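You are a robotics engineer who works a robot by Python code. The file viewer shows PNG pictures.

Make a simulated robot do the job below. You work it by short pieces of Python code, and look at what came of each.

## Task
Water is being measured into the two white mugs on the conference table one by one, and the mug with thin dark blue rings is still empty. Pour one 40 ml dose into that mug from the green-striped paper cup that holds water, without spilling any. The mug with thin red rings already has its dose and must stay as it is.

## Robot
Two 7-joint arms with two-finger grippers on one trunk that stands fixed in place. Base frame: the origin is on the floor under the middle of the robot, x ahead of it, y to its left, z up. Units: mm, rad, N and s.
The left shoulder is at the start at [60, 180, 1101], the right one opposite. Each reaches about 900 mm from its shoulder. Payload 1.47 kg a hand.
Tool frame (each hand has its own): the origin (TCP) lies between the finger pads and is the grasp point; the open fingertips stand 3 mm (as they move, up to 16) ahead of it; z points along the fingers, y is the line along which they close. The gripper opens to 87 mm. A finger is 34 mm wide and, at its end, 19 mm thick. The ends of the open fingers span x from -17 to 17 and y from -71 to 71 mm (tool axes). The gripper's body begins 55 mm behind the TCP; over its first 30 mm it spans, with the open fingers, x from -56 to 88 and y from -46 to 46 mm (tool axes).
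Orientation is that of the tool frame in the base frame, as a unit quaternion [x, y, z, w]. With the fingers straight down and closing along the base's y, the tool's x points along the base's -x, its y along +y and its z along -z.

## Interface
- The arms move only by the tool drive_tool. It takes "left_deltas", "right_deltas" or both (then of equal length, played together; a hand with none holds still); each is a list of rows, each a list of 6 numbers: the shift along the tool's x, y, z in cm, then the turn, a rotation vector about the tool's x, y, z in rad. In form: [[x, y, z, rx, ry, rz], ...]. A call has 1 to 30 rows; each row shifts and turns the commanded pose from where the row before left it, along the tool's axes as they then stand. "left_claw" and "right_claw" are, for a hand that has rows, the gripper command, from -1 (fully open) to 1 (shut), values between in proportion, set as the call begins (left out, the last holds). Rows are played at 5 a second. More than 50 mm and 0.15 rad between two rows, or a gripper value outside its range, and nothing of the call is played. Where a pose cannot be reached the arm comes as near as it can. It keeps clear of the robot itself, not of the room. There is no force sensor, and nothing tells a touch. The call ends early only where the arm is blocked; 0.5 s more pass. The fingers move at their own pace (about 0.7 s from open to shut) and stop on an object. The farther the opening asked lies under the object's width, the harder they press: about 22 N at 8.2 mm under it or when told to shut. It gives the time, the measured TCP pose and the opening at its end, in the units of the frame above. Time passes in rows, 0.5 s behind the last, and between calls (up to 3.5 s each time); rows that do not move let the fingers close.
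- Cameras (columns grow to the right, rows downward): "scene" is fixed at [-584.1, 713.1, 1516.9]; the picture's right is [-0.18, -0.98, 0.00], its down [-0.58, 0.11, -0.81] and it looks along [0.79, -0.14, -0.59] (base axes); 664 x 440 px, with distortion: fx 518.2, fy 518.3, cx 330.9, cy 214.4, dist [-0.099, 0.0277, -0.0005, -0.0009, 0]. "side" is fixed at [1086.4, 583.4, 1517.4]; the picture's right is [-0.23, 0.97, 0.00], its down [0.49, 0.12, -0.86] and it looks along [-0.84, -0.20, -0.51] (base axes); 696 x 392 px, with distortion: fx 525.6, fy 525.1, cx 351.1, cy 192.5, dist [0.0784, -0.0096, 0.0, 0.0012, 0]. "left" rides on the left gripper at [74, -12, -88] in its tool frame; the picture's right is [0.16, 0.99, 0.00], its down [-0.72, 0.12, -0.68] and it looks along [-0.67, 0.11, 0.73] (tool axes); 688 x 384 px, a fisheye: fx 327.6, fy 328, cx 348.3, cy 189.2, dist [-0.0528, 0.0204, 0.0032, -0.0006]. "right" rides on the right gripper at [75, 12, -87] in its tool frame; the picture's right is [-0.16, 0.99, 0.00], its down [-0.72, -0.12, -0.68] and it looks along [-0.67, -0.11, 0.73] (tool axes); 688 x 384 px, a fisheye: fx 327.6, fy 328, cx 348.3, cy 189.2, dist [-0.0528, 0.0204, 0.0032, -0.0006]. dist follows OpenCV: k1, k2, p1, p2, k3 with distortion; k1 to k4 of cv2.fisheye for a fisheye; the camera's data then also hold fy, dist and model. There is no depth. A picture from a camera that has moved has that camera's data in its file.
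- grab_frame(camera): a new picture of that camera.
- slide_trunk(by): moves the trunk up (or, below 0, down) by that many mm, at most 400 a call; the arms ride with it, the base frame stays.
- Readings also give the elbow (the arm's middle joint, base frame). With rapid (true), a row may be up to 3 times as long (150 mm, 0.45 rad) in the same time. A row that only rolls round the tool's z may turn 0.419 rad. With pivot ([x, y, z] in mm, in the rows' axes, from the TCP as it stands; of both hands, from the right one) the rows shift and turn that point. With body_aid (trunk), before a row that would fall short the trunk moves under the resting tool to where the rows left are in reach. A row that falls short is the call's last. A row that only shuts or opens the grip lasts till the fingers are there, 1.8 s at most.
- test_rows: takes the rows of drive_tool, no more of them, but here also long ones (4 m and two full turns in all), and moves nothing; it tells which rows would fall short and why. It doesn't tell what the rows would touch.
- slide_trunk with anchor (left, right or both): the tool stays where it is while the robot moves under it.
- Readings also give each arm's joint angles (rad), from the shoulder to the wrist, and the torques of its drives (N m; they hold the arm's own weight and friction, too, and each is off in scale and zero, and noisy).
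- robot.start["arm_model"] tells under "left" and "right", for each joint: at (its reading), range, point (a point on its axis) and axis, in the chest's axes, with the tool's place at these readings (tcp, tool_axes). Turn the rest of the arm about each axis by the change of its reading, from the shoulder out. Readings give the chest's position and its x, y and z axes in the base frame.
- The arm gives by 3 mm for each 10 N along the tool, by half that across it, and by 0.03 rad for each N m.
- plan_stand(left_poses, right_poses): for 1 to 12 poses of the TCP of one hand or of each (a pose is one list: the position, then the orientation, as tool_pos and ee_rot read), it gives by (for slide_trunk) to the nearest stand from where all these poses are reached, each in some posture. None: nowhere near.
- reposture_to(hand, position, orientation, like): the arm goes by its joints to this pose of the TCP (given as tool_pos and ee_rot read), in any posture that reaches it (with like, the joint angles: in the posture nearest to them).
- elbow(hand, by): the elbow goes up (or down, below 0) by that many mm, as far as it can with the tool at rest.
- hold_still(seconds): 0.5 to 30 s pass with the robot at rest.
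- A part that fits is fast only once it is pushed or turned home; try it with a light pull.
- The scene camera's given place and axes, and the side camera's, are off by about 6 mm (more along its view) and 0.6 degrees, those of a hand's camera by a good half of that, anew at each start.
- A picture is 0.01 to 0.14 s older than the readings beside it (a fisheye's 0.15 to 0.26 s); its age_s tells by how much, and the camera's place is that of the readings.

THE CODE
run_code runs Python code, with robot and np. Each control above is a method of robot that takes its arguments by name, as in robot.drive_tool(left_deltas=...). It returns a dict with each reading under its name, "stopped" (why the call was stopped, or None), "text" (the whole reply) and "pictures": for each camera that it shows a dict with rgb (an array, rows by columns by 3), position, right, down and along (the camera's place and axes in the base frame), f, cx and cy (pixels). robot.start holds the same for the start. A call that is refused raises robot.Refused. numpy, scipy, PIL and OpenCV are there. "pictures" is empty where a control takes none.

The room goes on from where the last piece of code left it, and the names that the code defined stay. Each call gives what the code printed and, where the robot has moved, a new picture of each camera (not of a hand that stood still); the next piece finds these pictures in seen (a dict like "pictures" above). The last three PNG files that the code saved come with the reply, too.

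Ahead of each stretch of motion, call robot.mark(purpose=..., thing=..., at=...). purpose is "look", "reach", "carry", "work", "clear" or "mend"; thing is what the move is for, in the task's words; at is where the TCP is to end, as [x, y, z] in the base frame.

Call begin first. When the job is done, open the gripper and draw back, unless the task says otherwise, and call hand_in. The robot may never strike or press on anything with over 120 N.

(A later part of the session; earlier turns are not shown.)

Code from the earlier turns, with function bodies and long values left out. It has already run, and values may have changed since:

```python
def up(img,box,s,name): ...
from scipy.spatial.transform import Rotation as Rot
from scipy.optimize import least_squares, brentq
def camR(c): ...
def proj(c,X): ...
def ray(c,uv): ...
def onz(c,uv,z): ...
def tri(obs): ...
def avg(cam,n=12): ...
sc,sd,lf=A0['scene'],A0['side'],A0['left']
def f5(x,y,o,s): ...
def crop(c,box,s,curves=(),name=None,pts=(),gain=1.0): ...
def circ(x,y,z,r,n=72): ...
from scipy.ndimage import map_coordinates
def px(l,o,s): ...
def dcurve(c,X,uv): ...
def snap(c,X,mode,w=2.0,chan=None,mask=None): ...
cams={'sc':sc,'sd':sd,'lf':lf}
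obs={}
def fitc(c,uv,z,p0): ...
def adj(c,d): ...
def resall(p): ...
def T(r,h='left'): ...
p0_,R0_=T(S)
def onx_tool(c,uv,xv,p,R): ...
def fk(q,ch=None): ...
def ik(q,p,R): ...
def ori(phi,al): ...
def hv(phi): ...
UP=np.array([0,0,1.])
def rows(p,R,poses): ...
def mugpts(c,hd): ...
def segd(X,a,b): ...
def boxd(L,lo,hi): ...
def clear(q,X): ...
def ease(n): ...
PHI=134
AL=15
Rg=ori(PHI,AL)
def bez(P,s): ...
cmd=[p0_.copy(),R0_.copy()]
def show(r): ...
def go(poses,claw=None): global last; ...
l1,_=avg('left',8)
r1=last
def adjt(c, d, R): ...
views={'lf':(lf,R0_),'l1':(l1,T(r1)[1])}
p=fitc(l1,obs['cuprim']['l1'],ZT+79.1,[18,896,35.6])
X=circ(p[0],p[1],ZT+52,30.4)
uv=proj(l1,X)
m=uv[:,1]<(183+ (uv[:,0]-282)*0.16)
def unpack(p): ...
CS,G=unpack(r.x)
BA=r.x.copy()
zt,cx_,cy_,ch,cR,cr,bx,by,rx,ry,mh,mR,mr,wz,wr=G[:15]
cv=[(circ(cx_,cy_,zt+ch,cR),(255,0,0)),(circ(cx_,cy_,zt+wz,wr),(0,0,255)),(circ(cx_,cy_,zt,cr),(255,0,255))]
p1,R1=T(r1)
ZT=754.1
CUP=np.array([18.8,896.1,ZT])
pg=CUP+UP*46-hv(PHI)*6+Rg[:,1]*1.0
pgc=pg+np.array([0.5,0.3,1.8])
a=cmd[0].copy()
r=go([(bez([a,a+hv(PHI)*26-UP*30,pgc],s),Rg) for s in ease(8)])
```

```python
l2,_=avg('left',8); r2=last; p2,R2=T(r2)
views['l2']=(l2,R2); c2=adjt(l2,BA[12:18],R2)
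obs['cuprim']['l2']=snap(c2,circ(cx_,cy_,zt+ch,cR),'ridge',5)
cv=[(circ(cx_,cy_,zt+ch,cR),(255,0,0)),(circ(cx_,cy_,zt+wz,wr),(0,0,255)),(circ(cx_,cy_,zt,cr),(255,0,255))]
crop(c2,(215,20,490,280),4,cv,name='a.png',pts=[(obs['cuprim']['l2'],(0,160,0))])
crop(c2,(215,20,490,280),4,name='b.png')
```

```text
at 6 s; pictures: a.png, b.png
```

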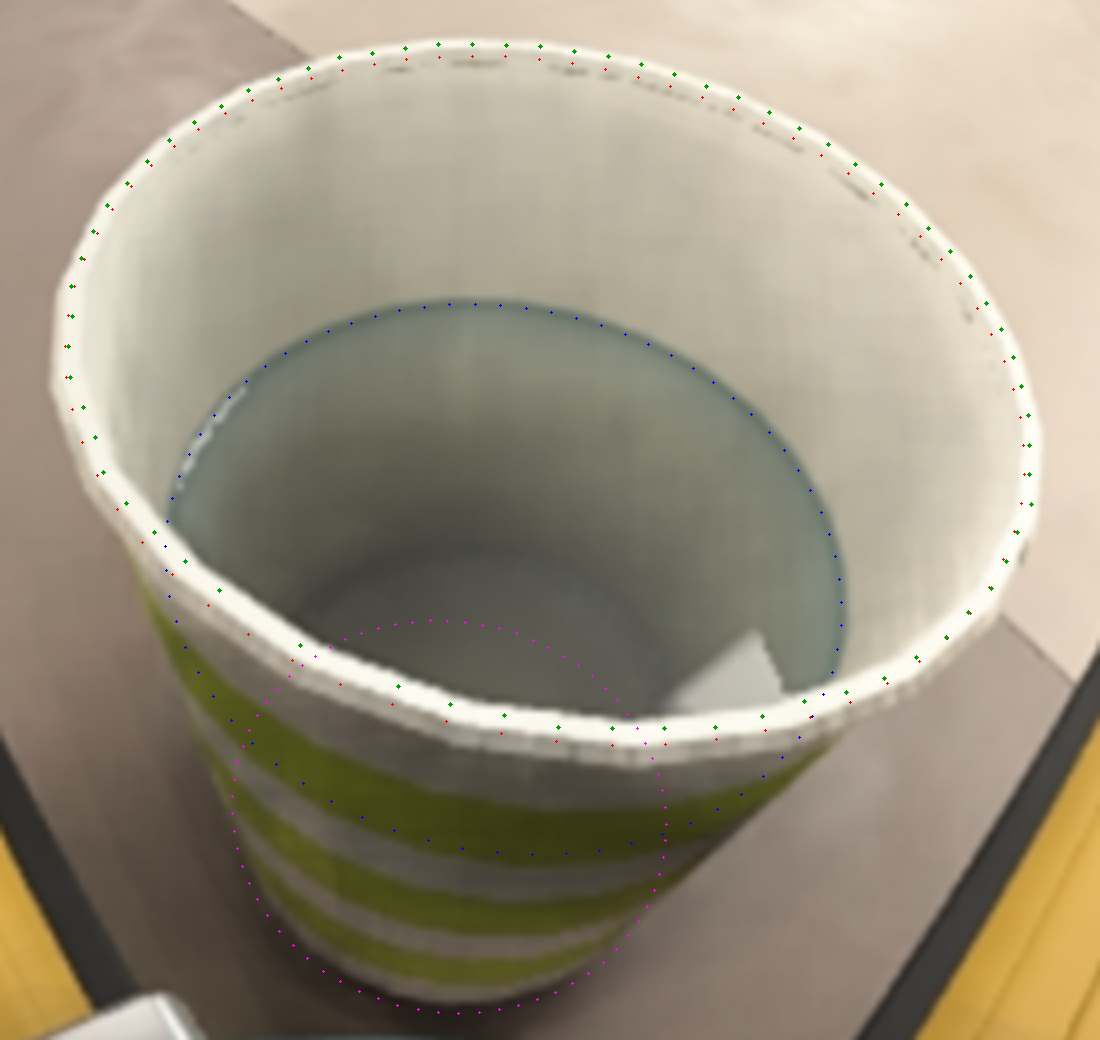

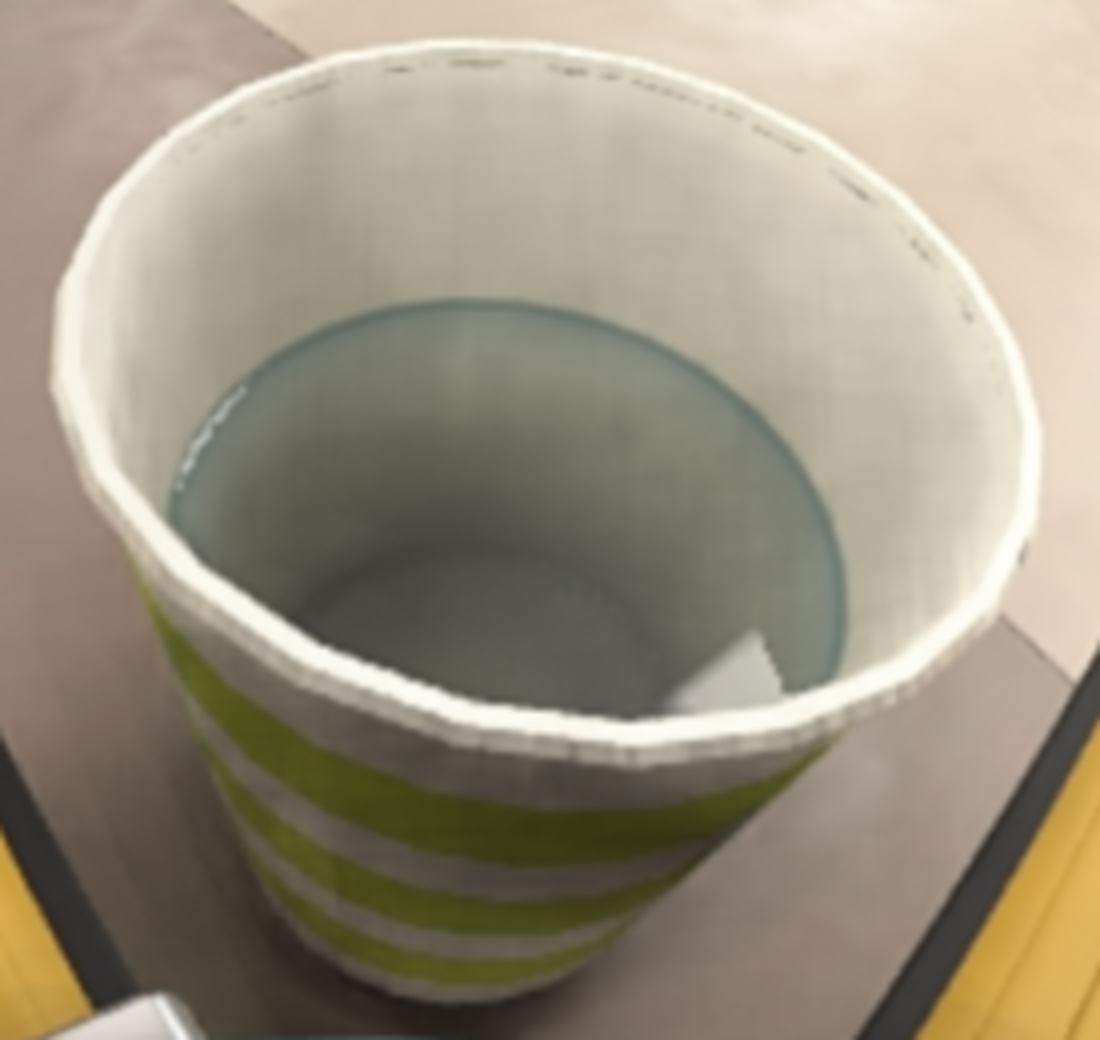

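```python
def snapband(c,X,w=6,mask=None):
    p=proj(c,X); t=np.roll(p,-1,0)-np.roll(p,1,0); t/=np.linalg.norm(t,axis=1)[:,None]; n=np.c_[t[:,1],-t[:,0]]
    g=np.array(c['rgb'],float).mean(2); s=np.arange(-w,w+.01,0.1); out=[]
    for i in range(len(p)):
        if mask is not None and not mask[i]: continue
        v=0
        for k in (-1,0,1):
            q=p[i]+k*t[i]+s[:,None]*n[i]; v=v+map_coordinates(g,[q[:,1],q[:,0]],order=1,mode='nearest')/3
        j=v.argmax(); base=max(v[:j+1].min(),v[j:].min())
        if v[j]-base<10: continue
        th=v[j]-min(18,.5*(v[j]-base)); a=j;b=j
        while a>0 and v[a]>th:a-=1
        while b<len(s)-1 and v[b]>th:b+=1
        out.append(p[i]+(s[a]+s[b])/2*n[i])
    return np.array(out)
obs['cuprim']['l2']=snapband(c2,circ(cx_-.3,cy_+.3,zt+ch+.5,cR),7)
X=circ(cx_,cy_,zt+wz,wr+.3); uv=proj(c2,X); m=(uv[:,1]<(143+(uv[:,0]-257)*0.22))&~((uv[:,0]<280)&(uv[:,1]>113)&(uv[:,1]<145))
obs['cupwater']['l2']=snap(c2,X,'up',3,mask=m)
obs['cupbot']['l2']=px([(300,932),(360,978),(420,1000),(480,1004),(540,990),(590,962)],(215,20),4)
_res=resall
def resall2(p):
    cs,q=unpack(p)
    a=onx_tool(cs['l1'],px([(415,132),(772,842)],(95,100),5),16,p1,R1); b=onx_tool(cs['l1'],px([(487,147),(135,717)],(400,140),5),16,p1,R1)
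    return np.r_[resall(p),(a[:,1]+b[:,1])/0.6,(a[:,2]-b[:,2])/0.6]
r=least_squares(resall2,BA,loss='soft_l1',x_scale=np.r_[np.tile([1,1,1,.001,.001,.001],3),np.ones(23)])
print(r.x[:18].round(4).reshape(3,6)); print({a:float(b) for a,b in zip('zt,cx,cy,ch,cR,cr,bx,by,rx,ry,mh,mR,mr,wz,wr'.split(','),r.x[18:33].round(2))}, np.std(r.fun))
print(np.sqrt(np.diag(np.linalg.inv(r.jac.T@r.jac)))[18:33].round(1))
CS,G=unpack(r.x); BA=r.x.copy(); zt,cx_,cy_,ch,cR,cr,bx,by,rx,ry,mh,mR,mr,wz,wr=G[:15]
cv=[(circ(cx_,cy_,zt+ch,cR),(255,0,0)),(circ(cx_,cy_,zt+wz,wr),(0,0,255)),(circ(cx_,cy_,zt,cr),(255,0,255))]
crop(CS['l2'],(215,20,490,280),4,cv,name='a.png',pts=[(obs['cuprim']['l2'],(0,160,0)),(obs['cupwater']['l2'],(255,255,0))])
print('cup axis at TCP height in tool',R2.T@(np.array([cx_,cy_,p2[2]])-p2), 'TCP above table',p2[2]-zt)
# stripe edges -> outer radius profile
for nm,l in {'s1top':[(150,600),(200,665),(300,735),(420,785),(560,812),(680,805),(790,765)],'s1bot':[(190,690),(260,770),(360,828),(470,858),(580,864),(690,845)],'s2bot':[(240,810),(310,878),(400,922),(500,936),(600,925)]}.items():
    uv=px(l,(215,20),4); rr=least_squares(lambda p:dcurve(CS['l2'],circ(cx_,cy_,zt+p[0],p[1],720),uv),[50,32]); print(nm,rr.x.round(1),rr.fun.round(1))
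```

```text
[[ 3.5967e+00 -1.7410e-01 -1.3056e+00  8.7000e-03  6.2000e-03 -1.0700e-02]
 [-5.1500e-02 -1.2511e+00  2.4485e+00 -4.0000e-04 -3.3000e-03 -3.6000e-03]
 [-3.7605e+00  2.6052e+00  2.3031e+00  3.5000e-03  1.0500e-02 -6.7000e-03]]
{'zt': 750.45, 'cx': 18.95, 'cy': 898.86, 'ch': 80.83, 'cR': 35.52, 'cr': 25.16, 'bx': 206.63, 'by': 632.06, 'rx': 29.82, 'ry': 697.48, 'mh': 98.92, 'mR': 38.38, 'mr': 35.83, 'wz': 53.73, 'wr': 30.21} 0.6554322440220397
[0.8 0.3 0.4 0.6 0.1 0.2 0.9 0.4 0.6 0.4 0.7 0.1 0.6 0.7 0.1]
cup axis at TCP height in tool [2.40608903 1.3443054  9.04877411] TCP above table 50.049420018251
s1top [68.1 34.3] [-0.1 -0.8  0.2  0.5 -0.2 -0.4  0.8]
s1bot [55.6 32.5] [ 0.5 -0.5 -0.2  0.4  0.3 -0.6]
s2bot [33.1 29.4] [ 0.4  0.1 -0.1  0.3 -0.7]
at 6 s; pictures: a.png
```

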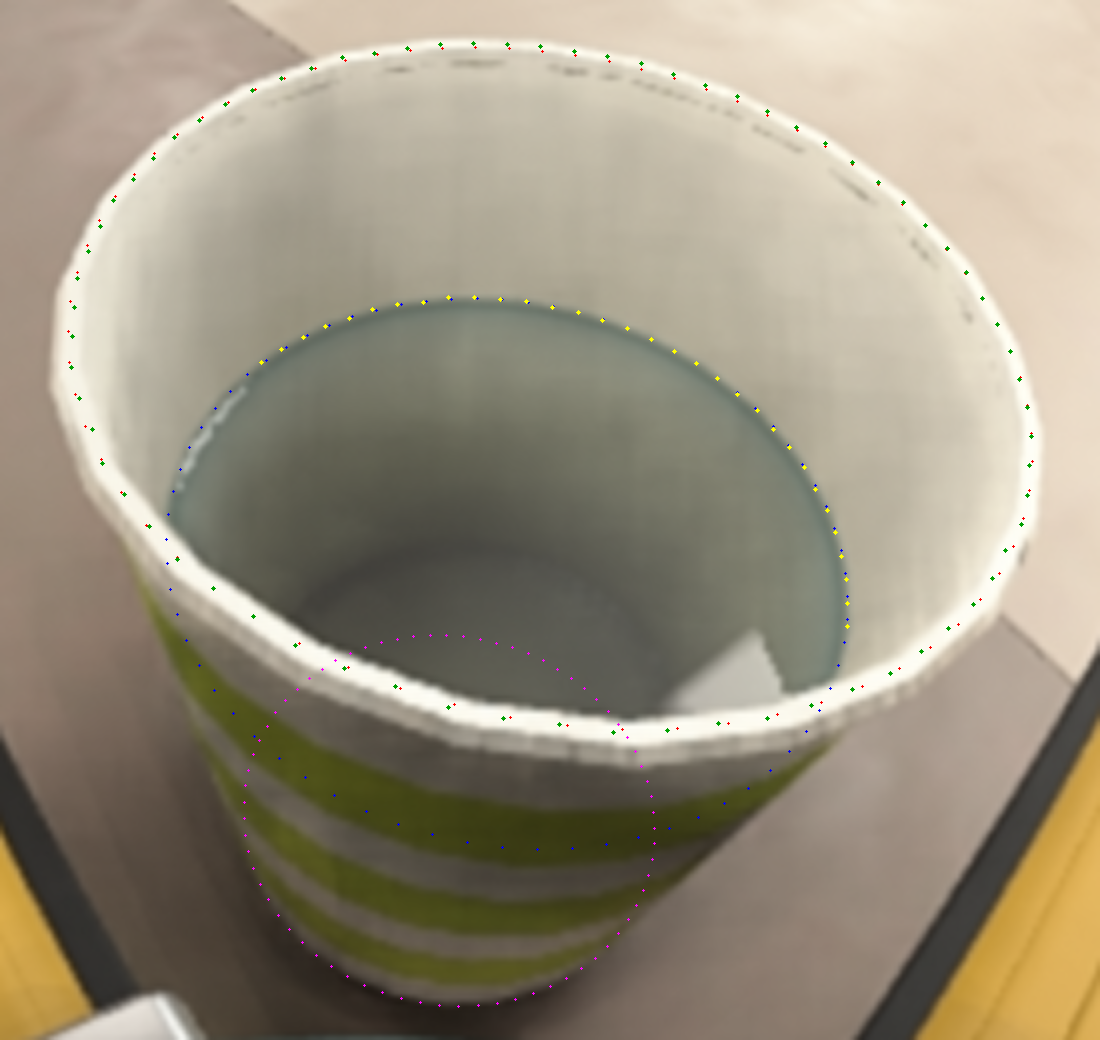

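```python
def claw(w): return 1-2*w/87.0
a=cmd[0].copy(); d=hv(PHI)*3+Rg[:,1]*1.0-UP*2
r=go([(a+d*s,Rg) for s in (0.6,1.0)],claw(66))
```

```text
t 7.0 stopped None pos [ 23.1 895.1 799.8] err [ 0.3 -0.5 -0.1] roterr deg (tool) [-0.01 -0.07 -0.04] grip 67.1
 q [1.187, 1.173, -0.506, 1.068, -1.667, 0.784, -0.51] tau [-1.9, -26.51, -4.54, -4.8, -0.53, 1.15, 0.06] elbow [175.6, 526.9, 1091.1] chest [30.7, -0.2, 1101.5]
at 7 s; pictures: scene, left, side
```

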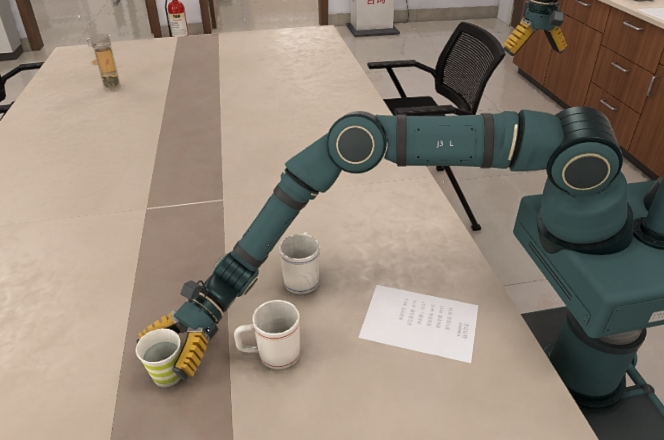

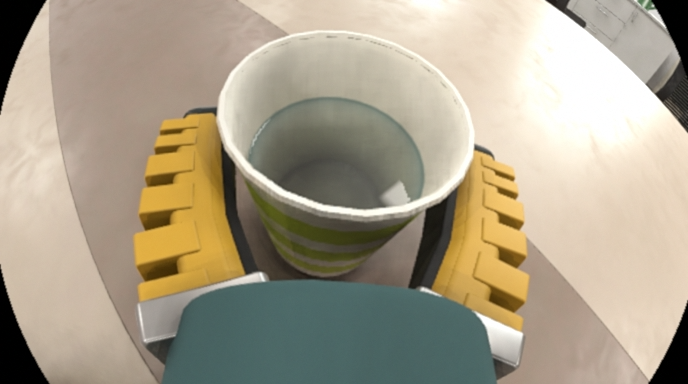

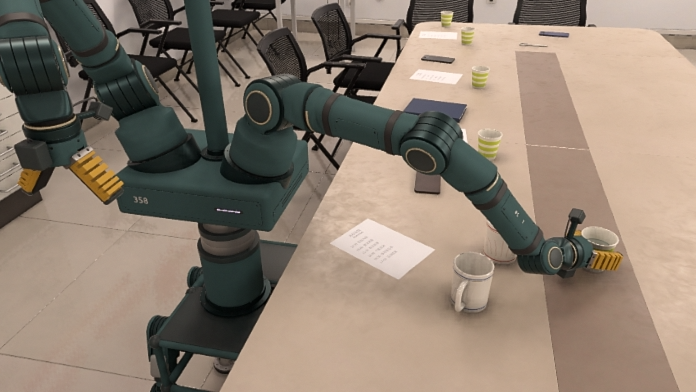

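```python
l3,_=avg('left',6); r3=last; p3,R3=T(r3); c3=adjt(l3,BA[12:18],R3)
cv=[(circ(cx_,cy_,zt+ch,cR),(255,0,0)),(circ(cx_,cy_,zt+wz,wr),(0,0,255)),(circ(cx_,cy_,zt,cr),(255,0,255))]
crop(c3,(120,20,540,330),3,cv,name='a.png',gain=1.2)
crop(seen['scene'],(120,270,240,400),8,name='b.png')
crop(seen['side'],(530,195,640,290),9,name='c.png')
print('left pad',onx_tool(c3,[(245,276),(232,240),(224,205),(221,170),(219,135),(216,113)],16,p3,R3).round(1))
print('right pad',onx_tool(c3,[(432,288),(443,255),(455,225),(457,195)],16,p3,R3).round(1))
```

```text
left pad [[ 16.  -18.8 -52.8]
 [ 16.  -23.3 -44.6]
 [ 16.  -27.7 -35. ]
 [ 16.  -32.  -23.1]
 [ 16.  -37.7  -7.5]
 [ 16.  -43.1   5. ]]
right pad [[ 16.   18.8 -51.6]
 [ 16.   23.1 -42.6]
 [ 16.   28.5 -32.8]
 [ 16.   32.  -21.1]]
at 7 s; pictures: a.png, b.png, c.png
```

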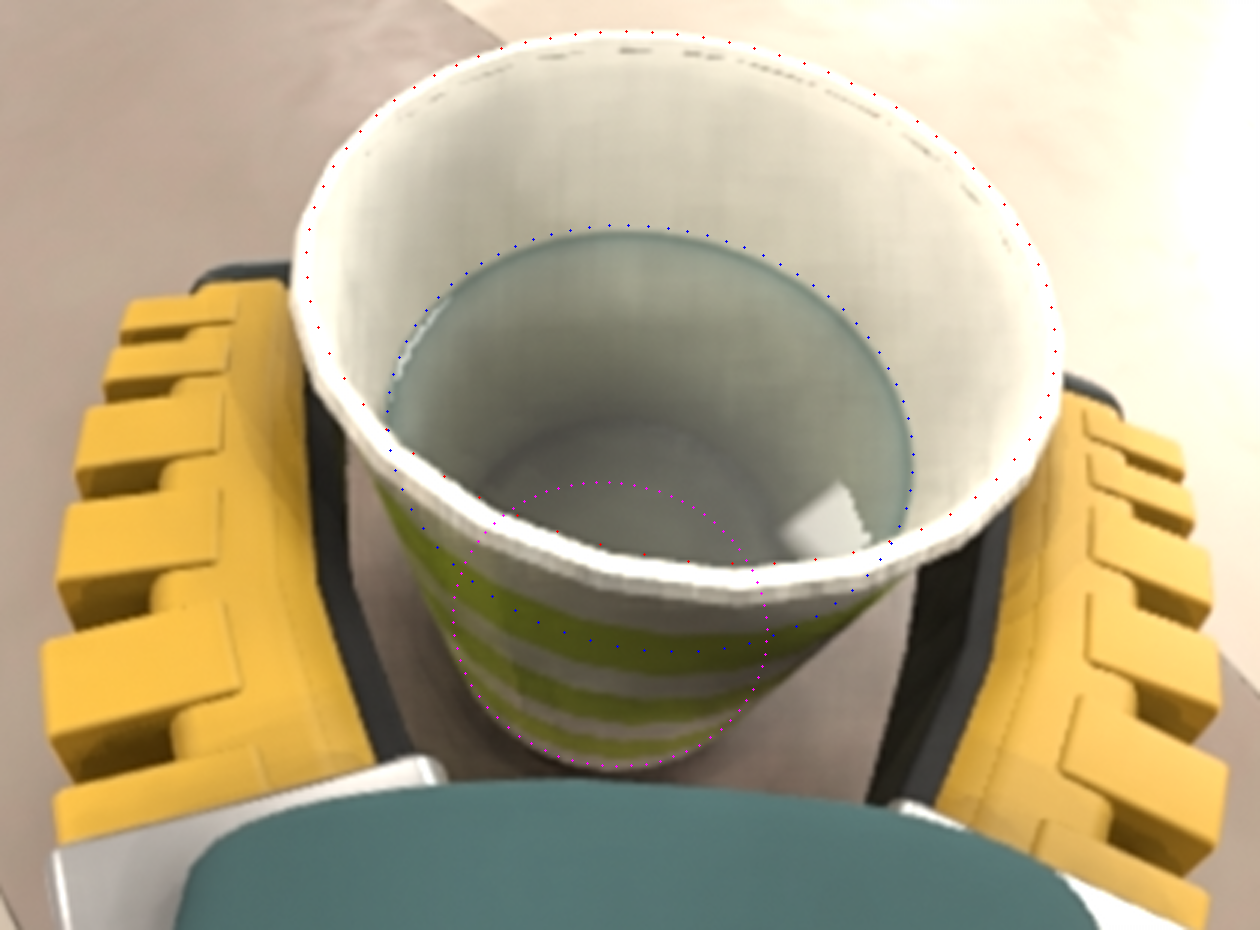

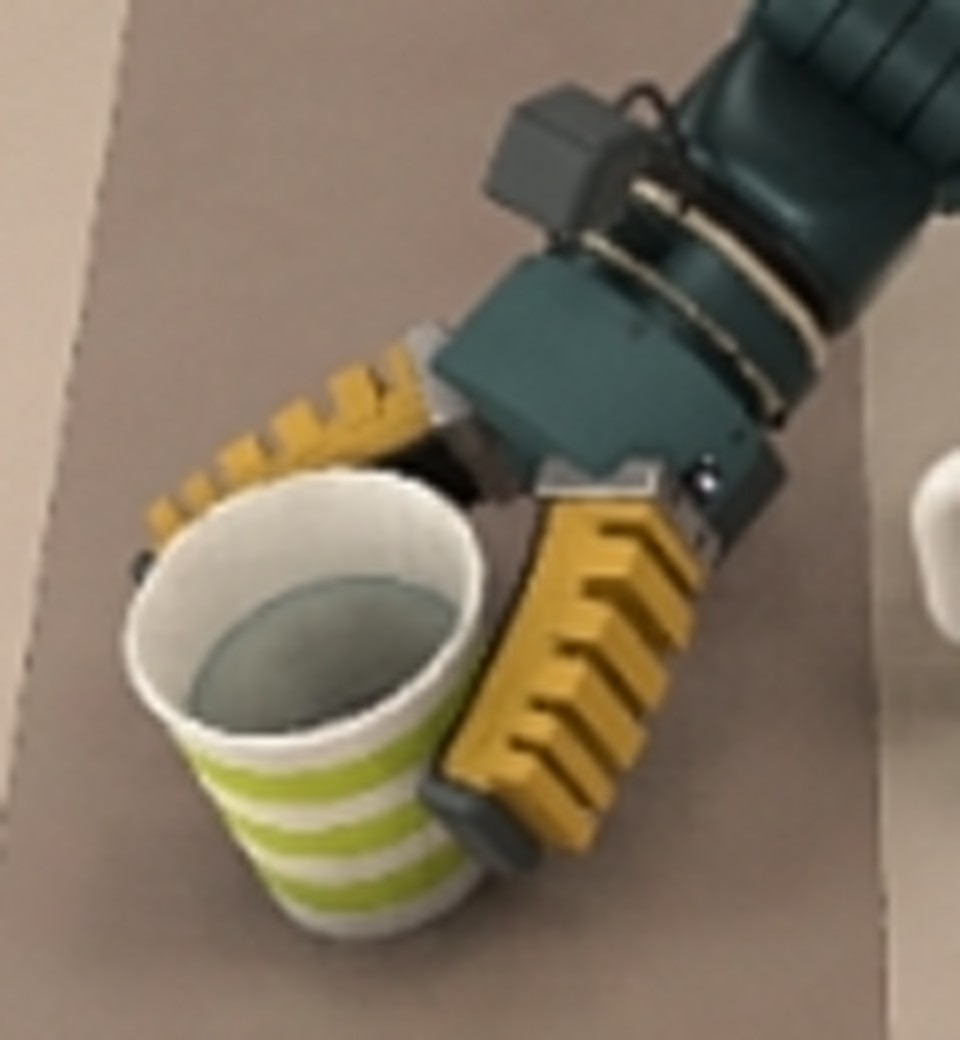

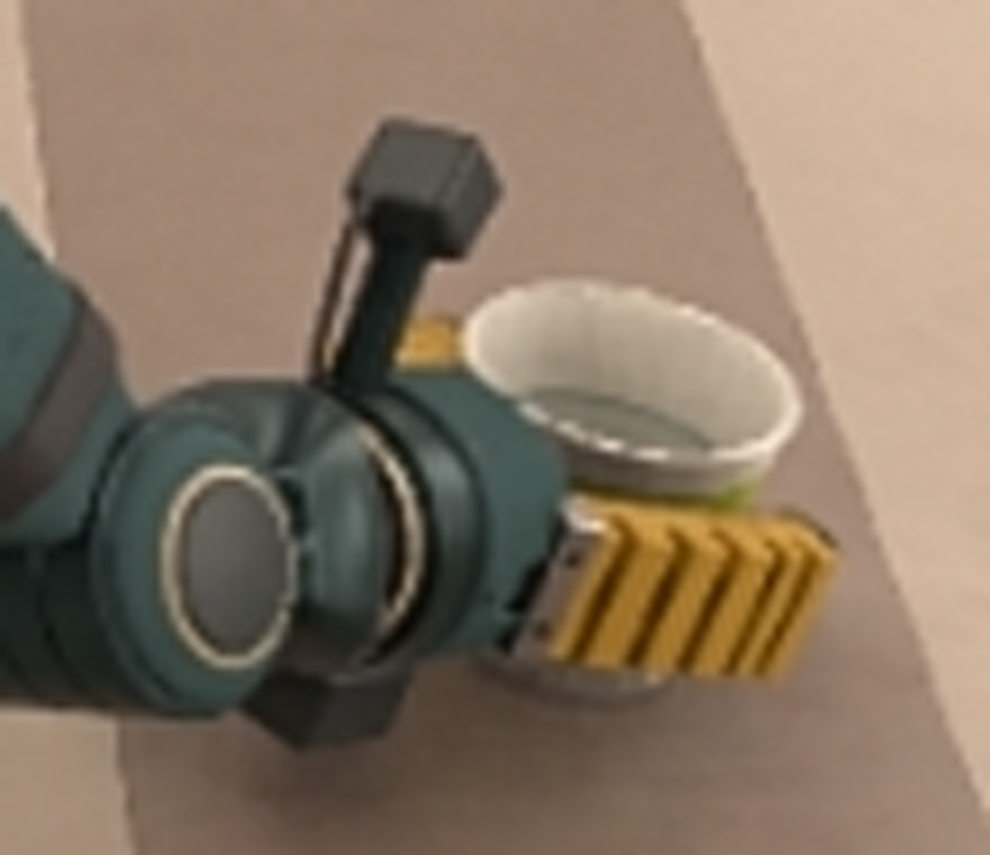

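```python
r=go([(cmd[0].copy(),Rg)]*2,claw(60.5))
```

```text
t 8.1 stopped None pos [ 23.1 895.1 799.7] err [ 0.3 -0.5 -0.2] roterr deg (tool) [-0.01 -0.07 -0.04] grip 62.0
 q [1.187, 1.173, -0.506, 1.068, -1.667, 0.784, -0.51] tau [-1.68, -26.1, -4.6, -5.03, -0.42, 1.21, 0.05] elbow [175.6, 526.9, 1091.1] chest [30.7, -0.2, 1101.5]
at 8 s; pictures: scene, left, side
```

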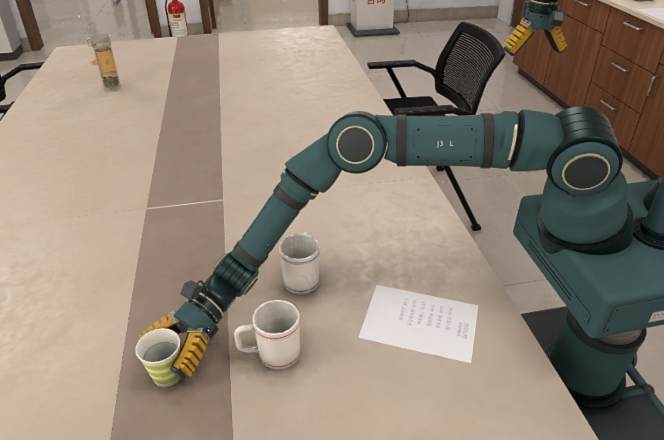

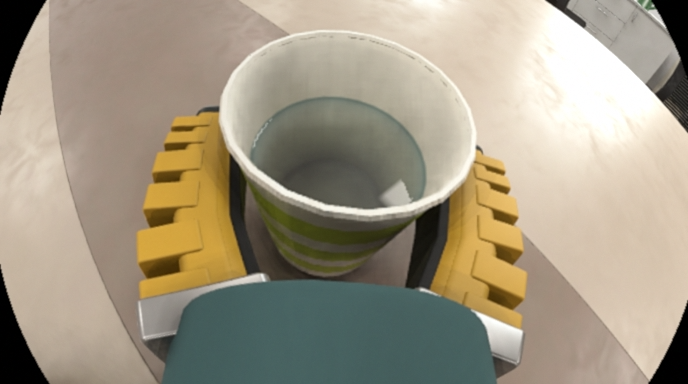

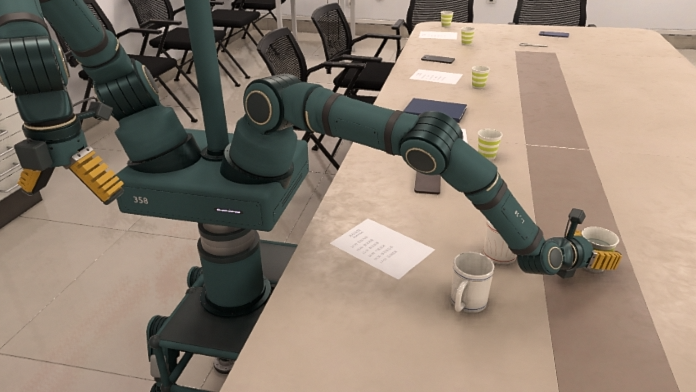

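```python
r=go([(cmd[0].copy(),Rg)]*2,claw(55.5))
```

```text
t 8.8 stopped None pos [ 23.1 895.1 799.8] err [ 0.3 -0.5 -0.1] roterr deg (tool) [0.   0.08 0.02] grip 59.2
 q [1.187, 1.173, -0.506, 1.068, -1.667, 0.784, -0.508] tau [-1.93, -26.41, -4.17, -5.13, -0.37, 1.15, -0.03] elbow [175.6, 526.9, 1091.1] chest [30.7, -0.2, 1101.5]
at 9 s; pictures: scene, side
```

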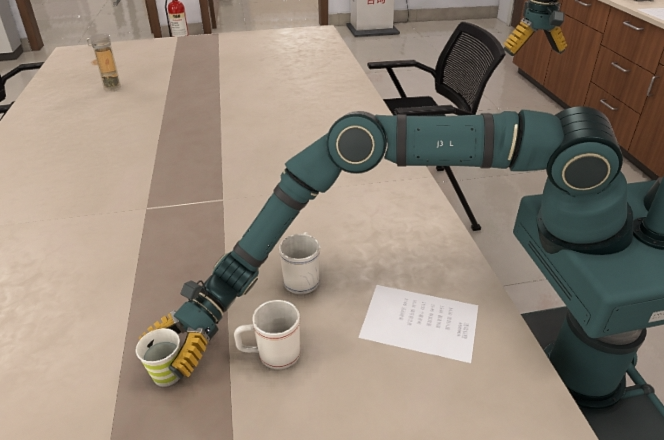

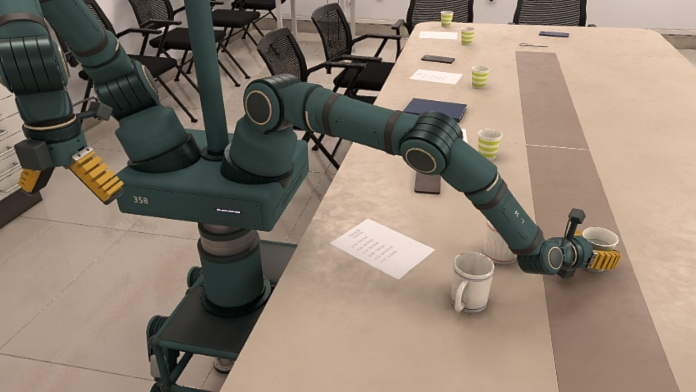

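```python
l4,_=avg('left',6); r4=last; p4,R4=T(r4); c4=adjt(l4,BA[12:18],R4)
crop(c4,(120,20,540,330),3,cv,name='a.png',gain=1.1)
crop(seen['scene'],(120,290,230,400),8,name='b.png')
```

```text
at 9 s; pictures: a.png, b.png
```

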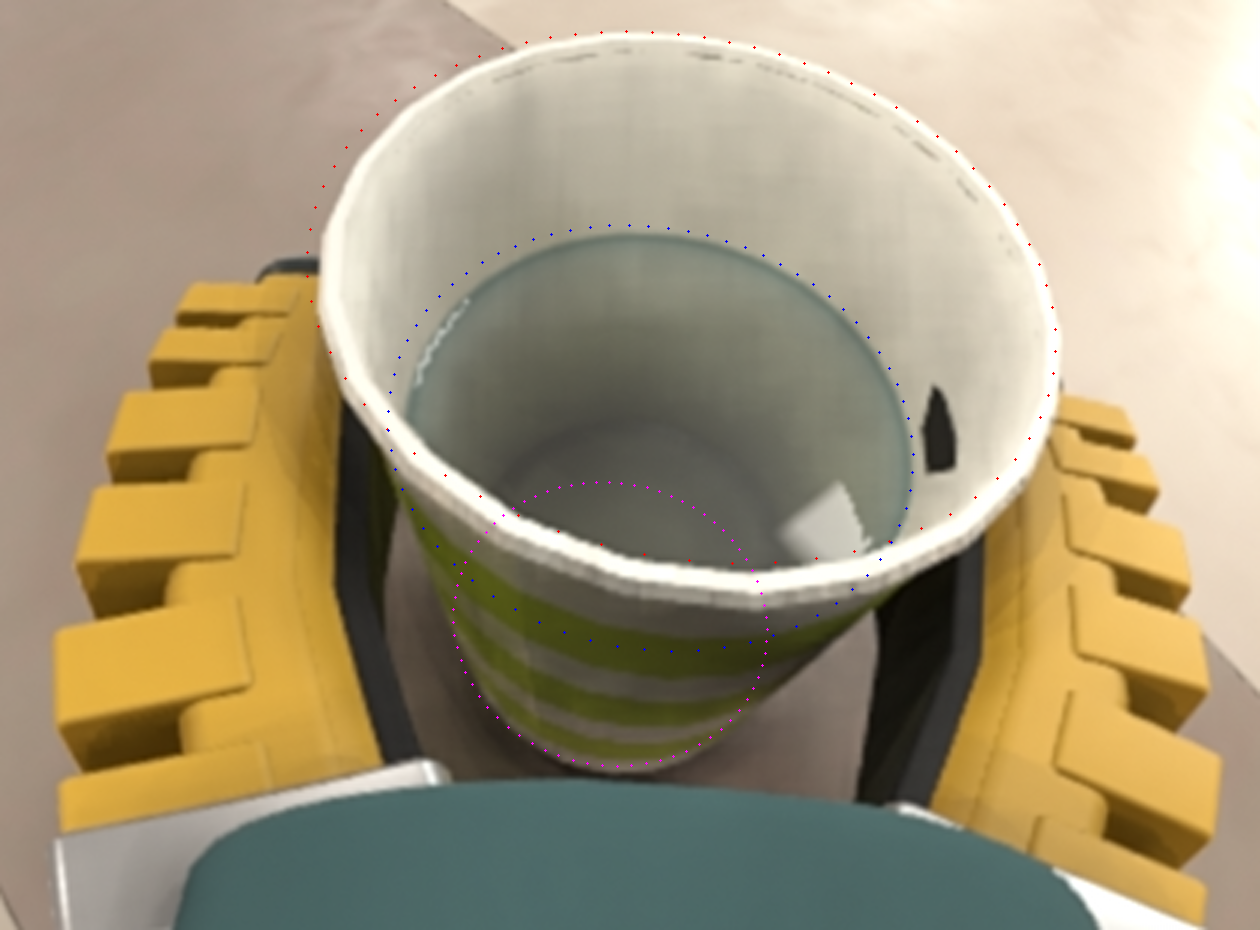

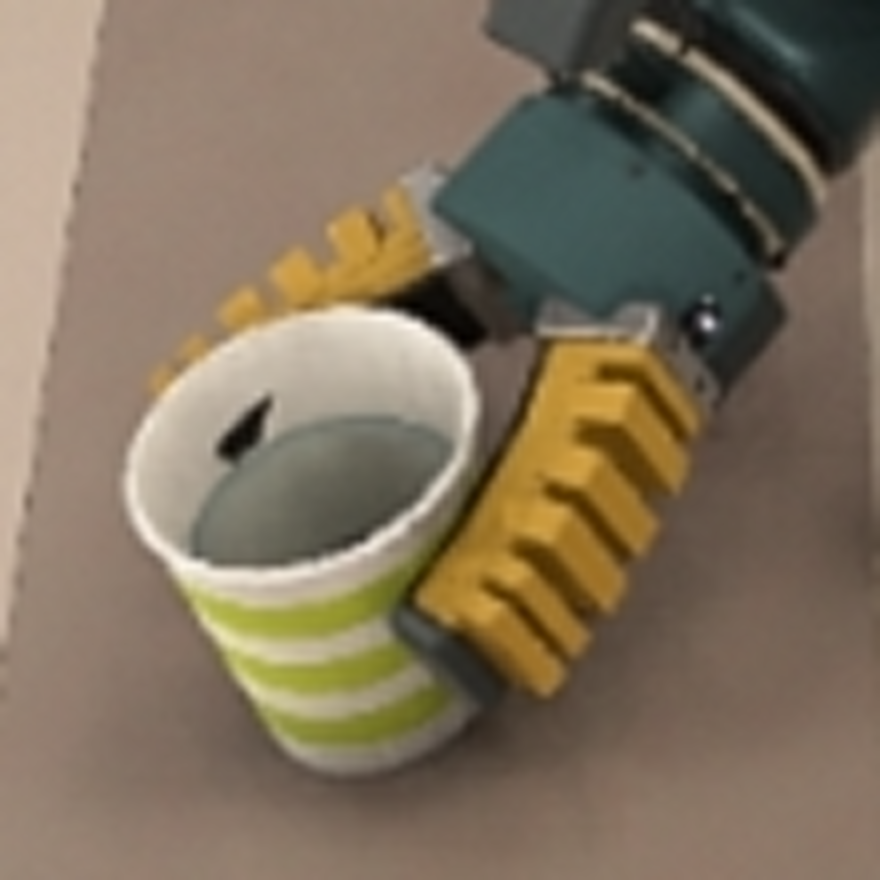

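```python
def frame_fit(c,p,R,init,name=None):
    pass
# cup in the hand (upright on the table now)
fw=hv(PHI); lt=np.cross(fw,UP)
def ell(cen,ax1,ax2,a,b,n=72):
    t=np.linspace(0,2*np.pi,n,endpoint=False); return cen+np.outer(a*np.cos(t),ax1)+np.outer(b*np.sin(t),ax2)
def fitrim(c,z,x0):
    x=np.array(x0,float)
    for w in (9,5):
        uv=snapband(c,ell(np.r_[x[:2],z],fw,lt,x[2],x[3]),w)
        rr=least_squares(lambda x:dcurve(c,ell(np.r_[x[:2],z],fw,lt,x[2],x[3],720),uv),x,loss='soft_l1',f_scale=.5); x=rr.x
    return x,np.std(rr.fun)
for c in (CS['l2'],c3,c4):
    x,s=fitrim(c,zt+ch,[cx_+.5,cy_,35.6,35.0]); 
    X=circ(x[0],x[1],zt+wz,wr*(1+(x[3]/35.5-1)*.5)); uv=proj(c,X); m=(uv[:,1]<(143+(uv[:,0]-257)*0.22))&~((uv[:,0]<280)&(uv[:,1]>113)&(uv[:,1]<150))
    wv=snap(c,X,'up',5,mask=m)
    rw_=least_squares(lambda q:dcurve(c,ell(np.r_[x[:2],zt+q[0]],fw,lt,q[1]*x[2]/35.5,q[1]*x[3]/35.5,720),wv),[wz,wr],loss='soft_l1',f_scale=.5)
    print(x.round(2),round(s,2),'water',rw_.x.round(2),np.std(rw_.fun).round(2))
RIM4=x.copy()
H=80.8; HB=5.0
def rin(h,dr=0): return 30.45+dr+0.14*(h-53.7)
def vol(hc,th,dr=0,hb=HB):
    # water under the plane h = hc + x*tan(th) in cup axes
    h=np.linspace(hb,H,1500); r_=rin(h,dr)
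    if abs(th)<1e-6: A=np.where(h<hc,np.pi*r_**2,0)
    else:
        u=np.clip((h-hc)/np.tan(th)/r_,-1,1); A=r_**2*(np.arccos(u)-u*np.sqrt(1-u*u))
    return np.trapezoid(A,h)/1000
def vlip(deg,head=0,dr=0,hb=HB):
    th=np.radians(deg); return vol(H-rin(H,dr)*np.tan(th)+head/np.cos(th),th,dr,hb)
for dr in (-.3,0,.5):
    V0=vol(53.7,0,dr); print(dr,'V0',round(V0,1),'onset',brentq(lambda d:vlip(d,0,dr)-V0,10,80),'end',[round(brentq(lambda d:vlip(d,hd,dr)-V0+40,10,80),1) for hd in (0,1,2)])
V0=vol(53.7,0); print([(d,round(V0-vlip(d),1)) for d in range(40,64,2)])
```

```text
[ 18.78 899.1   35.94  35.34] 0.28 water [52.67 30.8 ] 0.13
[ 19.53 898.2   35.74  35.24] 0.27 water [52.91 30.68] 0.11
[ 20.47 898.9   35.84  33.74] 0.3 water [52.73 30.77] 0.17
-0.3 V0 110.1 onset 40.0967792149342 end [53.4, 54.6, 55.8]
0 V0 112.5 onset 39.835785018282614 end [52.9, 54.1, 55.3]
0.5 V0 116.7 onset 39.407007038467384 end [52.1, 53.3, 54.5]
[(40, np.float64(0.4)), (42, np.float64(5.9)), (44, np.float64(11.5)), (46, np.float64(17.4)), (48, np.float64(23.6)), (50, np.float64(30.0)), (52, np.float64(36.8)), (54, np.float64(43.9)), (56, np.float64(51.1)), (58, np.float64(58.0)), (60, np.float64(64.8)), (62, np.float64(71.2))]
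at 9 s; pictures: none, as the robot has not moved
```

```python
ZT=zt; BLUE=np.array([bx,by,zt]); RED=np.array([rx,ry,zt]); MB=mugpts(BLUE,-19.5); MR=mugpts(RED,91); ZR=zt+mh
GRASP=(cmd[0].copy(),cmd[1].copy()); GRASPm=(p4.copy(),R4.copy())
rimc=np.array([RIM4[0],RIM4[1],zt+ch])
rim_t=R4.T@(rimc-p4); up_t=R4.T@UP; fw_t=R4.T@fw; lip_t=rim_t+fw_t*36.0
print(rim_t,lip_t)
PHP=126
def pour_pose(th,lip,phi=PHP):
    R=ori(phi,AL+th); return lip-R@lip_t,R
def cupclear(p,R,X):
    a=R@up_t; c=p+R@rim_t; d=X-c; h=d@a+ch; rr=np.linalg.norm(d-np.outer(d@a,a),axis=1)
    hs=np.linspace(0,ch,41); prof=np.c_[25.2+0.142*hs,hs]; prof=np.vstack([prof,np.c_[np.linspace(0,25,13),np.zeros(13)]])
    return np.min(np.linalg.norm(np.c_[rr,h][:,None]-prof[None],axis=2))
LIP0=BLUE-hv(PHP)*10.5; 
robot.mark(purpose='carry',thing='green-striped paper cup that holds water',at=[float(v) for v in pour_pose(34,np.r_[LIP0[:2],ZR+42])[0].round()])
a=cmd[0].copy(); b=a+UP*112-hv(PHI)*14
poses=[(bez([a,a+UP*70,b],s),Rg) for s in ease(9)]
q=np.array(last['left_joint angles'])
for p,R in poses:
    q,e=ik(q,p,R); print(round(clear(q,MB)),round(clear(q,MR)),end=' | ')
print()
r=go(poses)
```

```text
[31.59066288  0.73305471 -3.69714586] [40.86213874  0.73130975 31.08847951]
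27 31 | 35 33 | 39 37 | 46 38 | 54 45 | 62 55 | 69 64 | 74 70 | 76 72 | 
t 11.1 stopped None pos [ 32.3 884.9 910.4] err [-0.2 -0.7 -1.5] roterr deg (tool) [0.   0.08 0.02] grip 58.1
 q [1.091, 0.892, -0.536, 1.33, -1.714, 0.777, -0.543] tau [-1.82, -25.67, -4.45, -6.62, -0.52, 1.35, 0.0] elbow [184.6, 509.6, 1197.5] chest [30.8, -0.1, 1101.5]
at 11 s; pictures: scene, left, side
```

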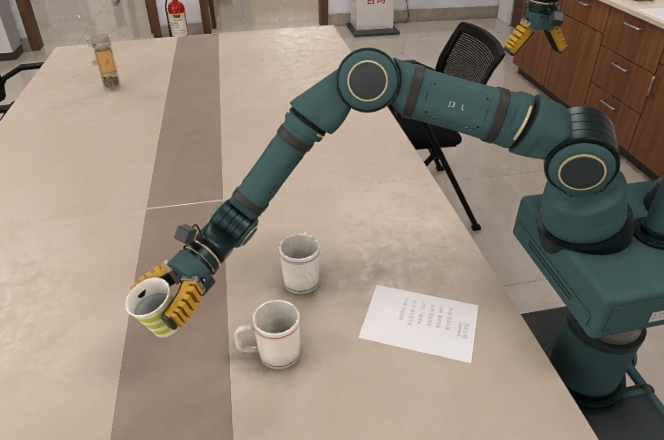

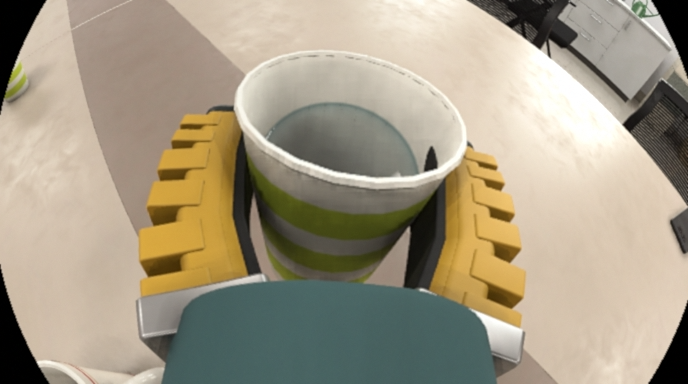

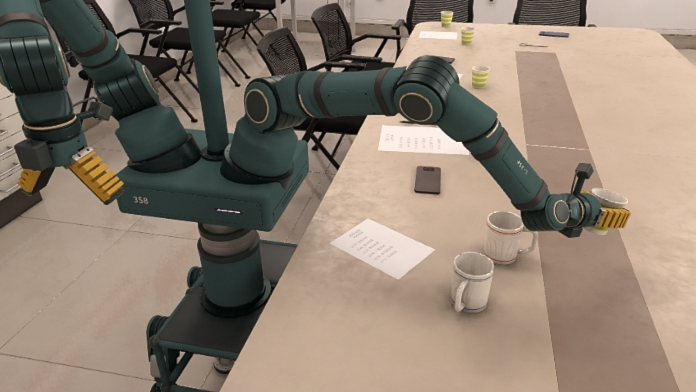

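```python
l5,_=avg('left',6); r5=last; p5,R5=T(r5); c5=adjt(l5,BA[12:18],R5)
crop(c5,(215,20,490,300),4,name='a.png',gain=1.2)
crop(c4,(215,20,490,300),4,name='b.png',gain=1.2)
crop(seen['scene'],(110,240,230,350),8,name='c.png')
```

```text
at 11 s; pictures: a.png, b.png, c.png
```

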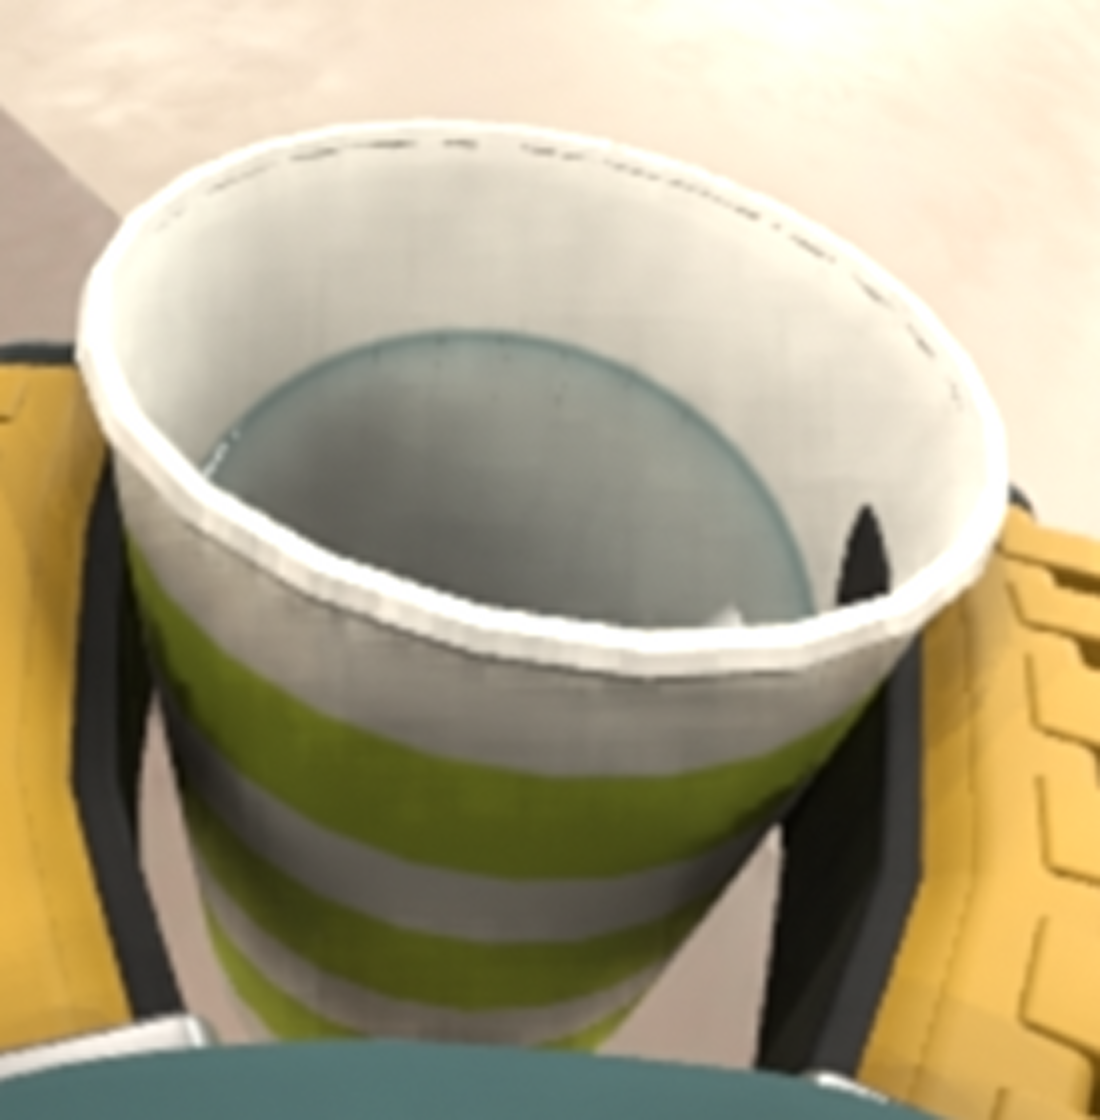

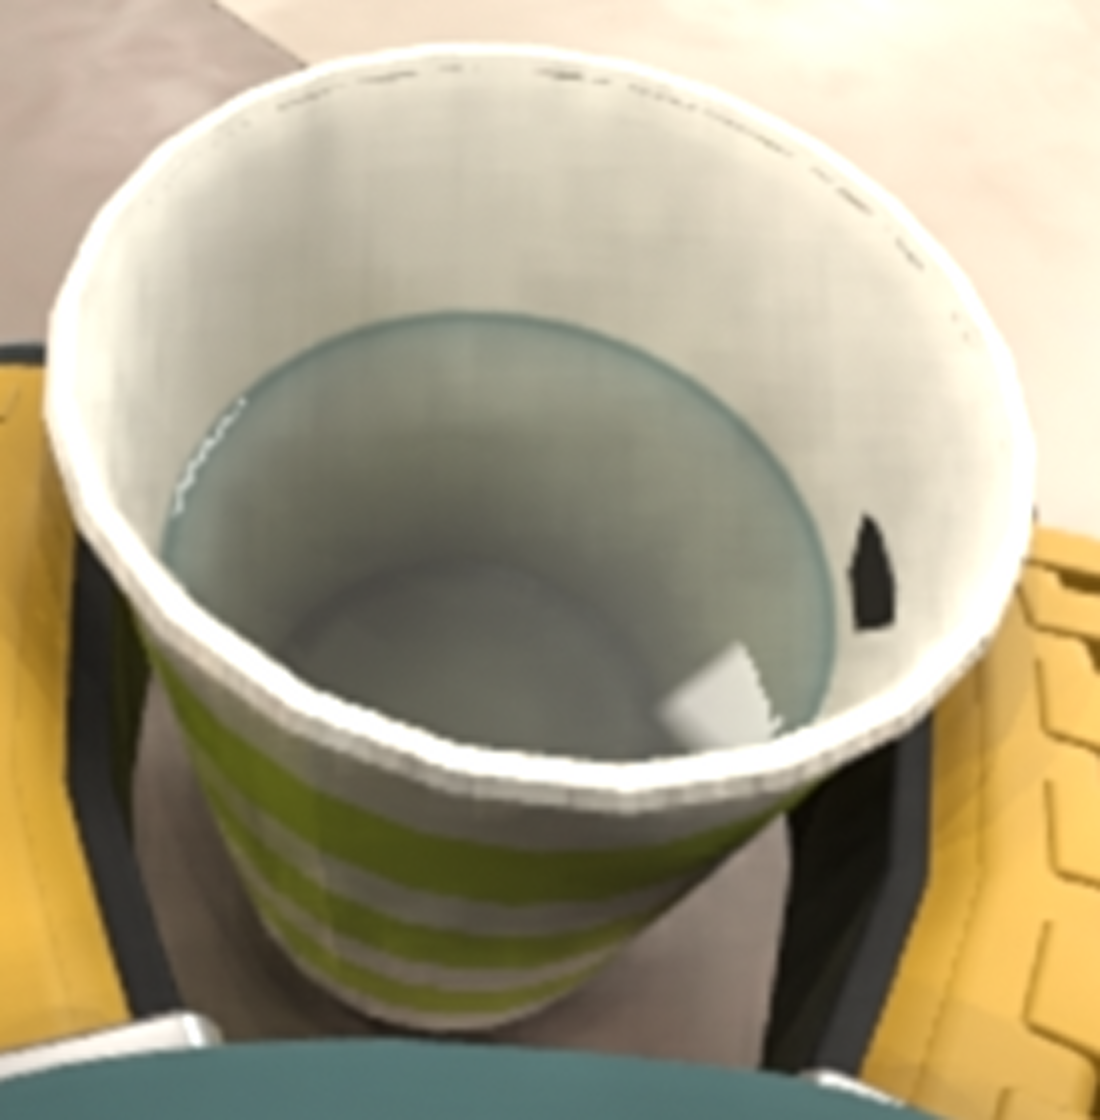

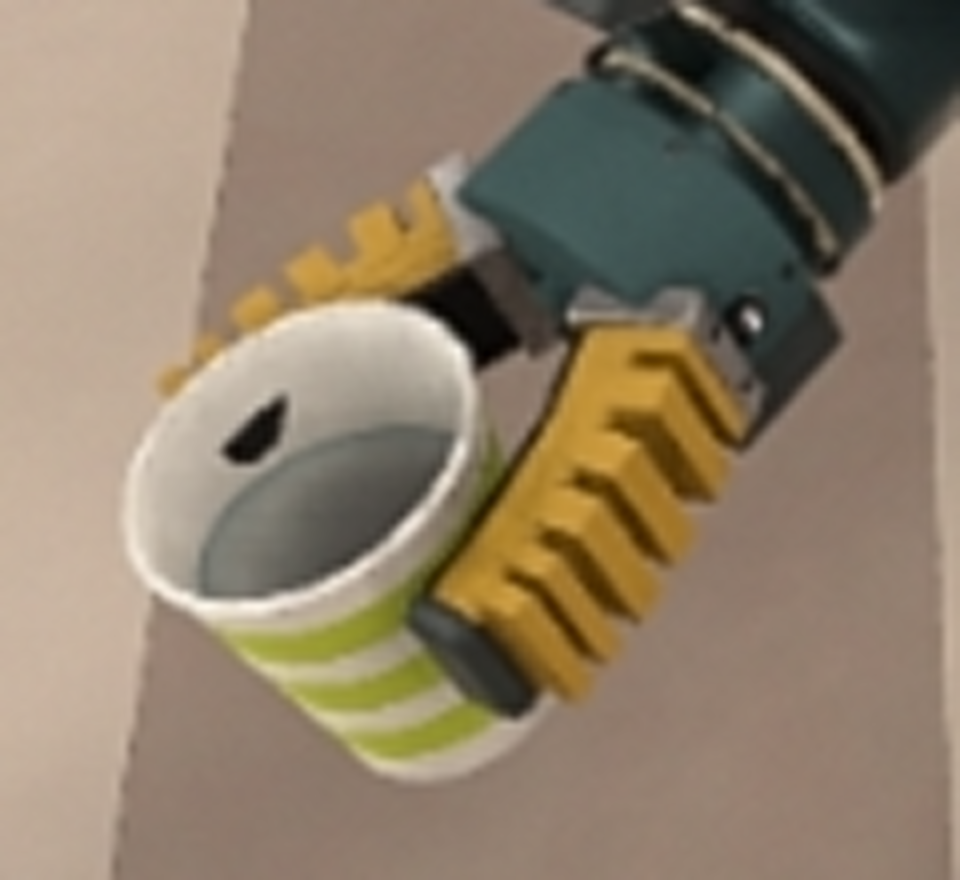

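```python
from scipy.spatial import cKDTree
def dcv(c,X,uv):
    p=proj(c,X); i=cKDTree(p).query(uv)[1]
    t=p[(i+1)%len(p)]-p[i-1]; t/=np.linalg.norm(t,axis=1)[:,None]
    e=uv-p[i]; return e[:,0]*t[:,1]-e[:,1]*t[:,0]
def rout(h): return 32.25+0.14*(h-53.7)
def cupframe(x,p,R):
    # x: rim centre in tool (3), pitch back from tool x (deg; 15 = as grasped), roll (deg), ovality
    M=R@Rot.from_euler('yz',[x[3],x[4]],degrees=True).as_matrix()
    return p+R@np.array(x[:3]),M[:,2],M[:,1],M[:,0]   # centre, forward, lateral, up
TT=np.linspace(0,2*np.pi,480,endpoint=False)
def ring(x,p,R,h,r_,t=TT):
    c,f,l,u=cupframe(x,p,R); o=x[5]
    return c+np.outer((h-ch)*np.ones_like(t),u)+np.outer(r_*(1+OVF*o)*np.cos(t),f)+np.outer(r_*(1-o)*np.sin(t),l)
OVF=0.0
def wring(x,p,R,zw,dr=0,t=TT):
    # water line: inner wall cut by the level plane zw (relative to rim centre height)
    c,f,l,u=cupframe(x,p,R); o=x[5]
    e=np.outer((1+OVF*o)*np.cos(t),f)+np.outer((1-o)*np.sin(t),l)
    r0=rin(ch,dr); s=(zw-r0*e[:,2])/(u[2]+0.14*e[:,2])
    return c+s[:,None]*u+(r0+0.14*s)[:,None]*e, s
def stripe_pts(c,X,sign,w):
    uv=proj(c,X); ang=np.degrees(np.linspace(0,2*np.pi,len(X),endpoint=False))
    m=(np.abs(ang-180)<52)&(uv[:,1]<276)
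    im=np.array(c['rgb'],float); k=(im[...,1]-im[...,2])/(im.sum(2)+30)
    cc=dict(c); cc['rgb']=np.repeat(k[...,None],3,2)
    return snap(cc,X,'up' if sign>0 else 'down',w,mask=m)
T72=np.linspace(0,2*np.pi,72,endpoint=False)
# calibrate on the untouched cup (view l2)
c=CS['l2']; rc=np.array([18.78,899.1,zt+ch]); u_=R2.T@UP
x2=np.r_[R2.T@(rc-p2),np.degrees(np.arctan2(-u_[2],u_[0])),np.degrees(np.arcsin(u_[1])),0]; print(x2.round(2))
for h,sg in ((68,1),(55.6,-1),(46,1),(33,-1),(23,1)):
    uv=stripe_pts(c,ring(x2,p2,R2,h,rout(h),T72),sg,3)
    rr=least_squares(lambda q:dcv(c,ring(x2,p2,R2,q[0],rout(q[0])),uv),[h]); r2_=least_squares(lambda q:dcv(c,ring(x2,p2,R2,q[0],q[1]),uv),[h,rout(h)])
    print(h,len(uv),rr.x.round(1),np.std(rr.fun).round(2),r2_.x.round(1))
```

```text
[32.22  1.41  1.42 14.9   0.04  0.  ]
68 20 [67.4] 0.53 [66.5 33.8]
55.6 21 [55.4] 0.25 [55.1 32.4]
46 20 [44.4] 0.8 [46.5 31.7]
33 21 [32.7] 0.22 [33.  29.4]
23 18 [21.2] 0.33 [22.7 28.2]
at 11 s; pictures: none, as the robot has not moved
```

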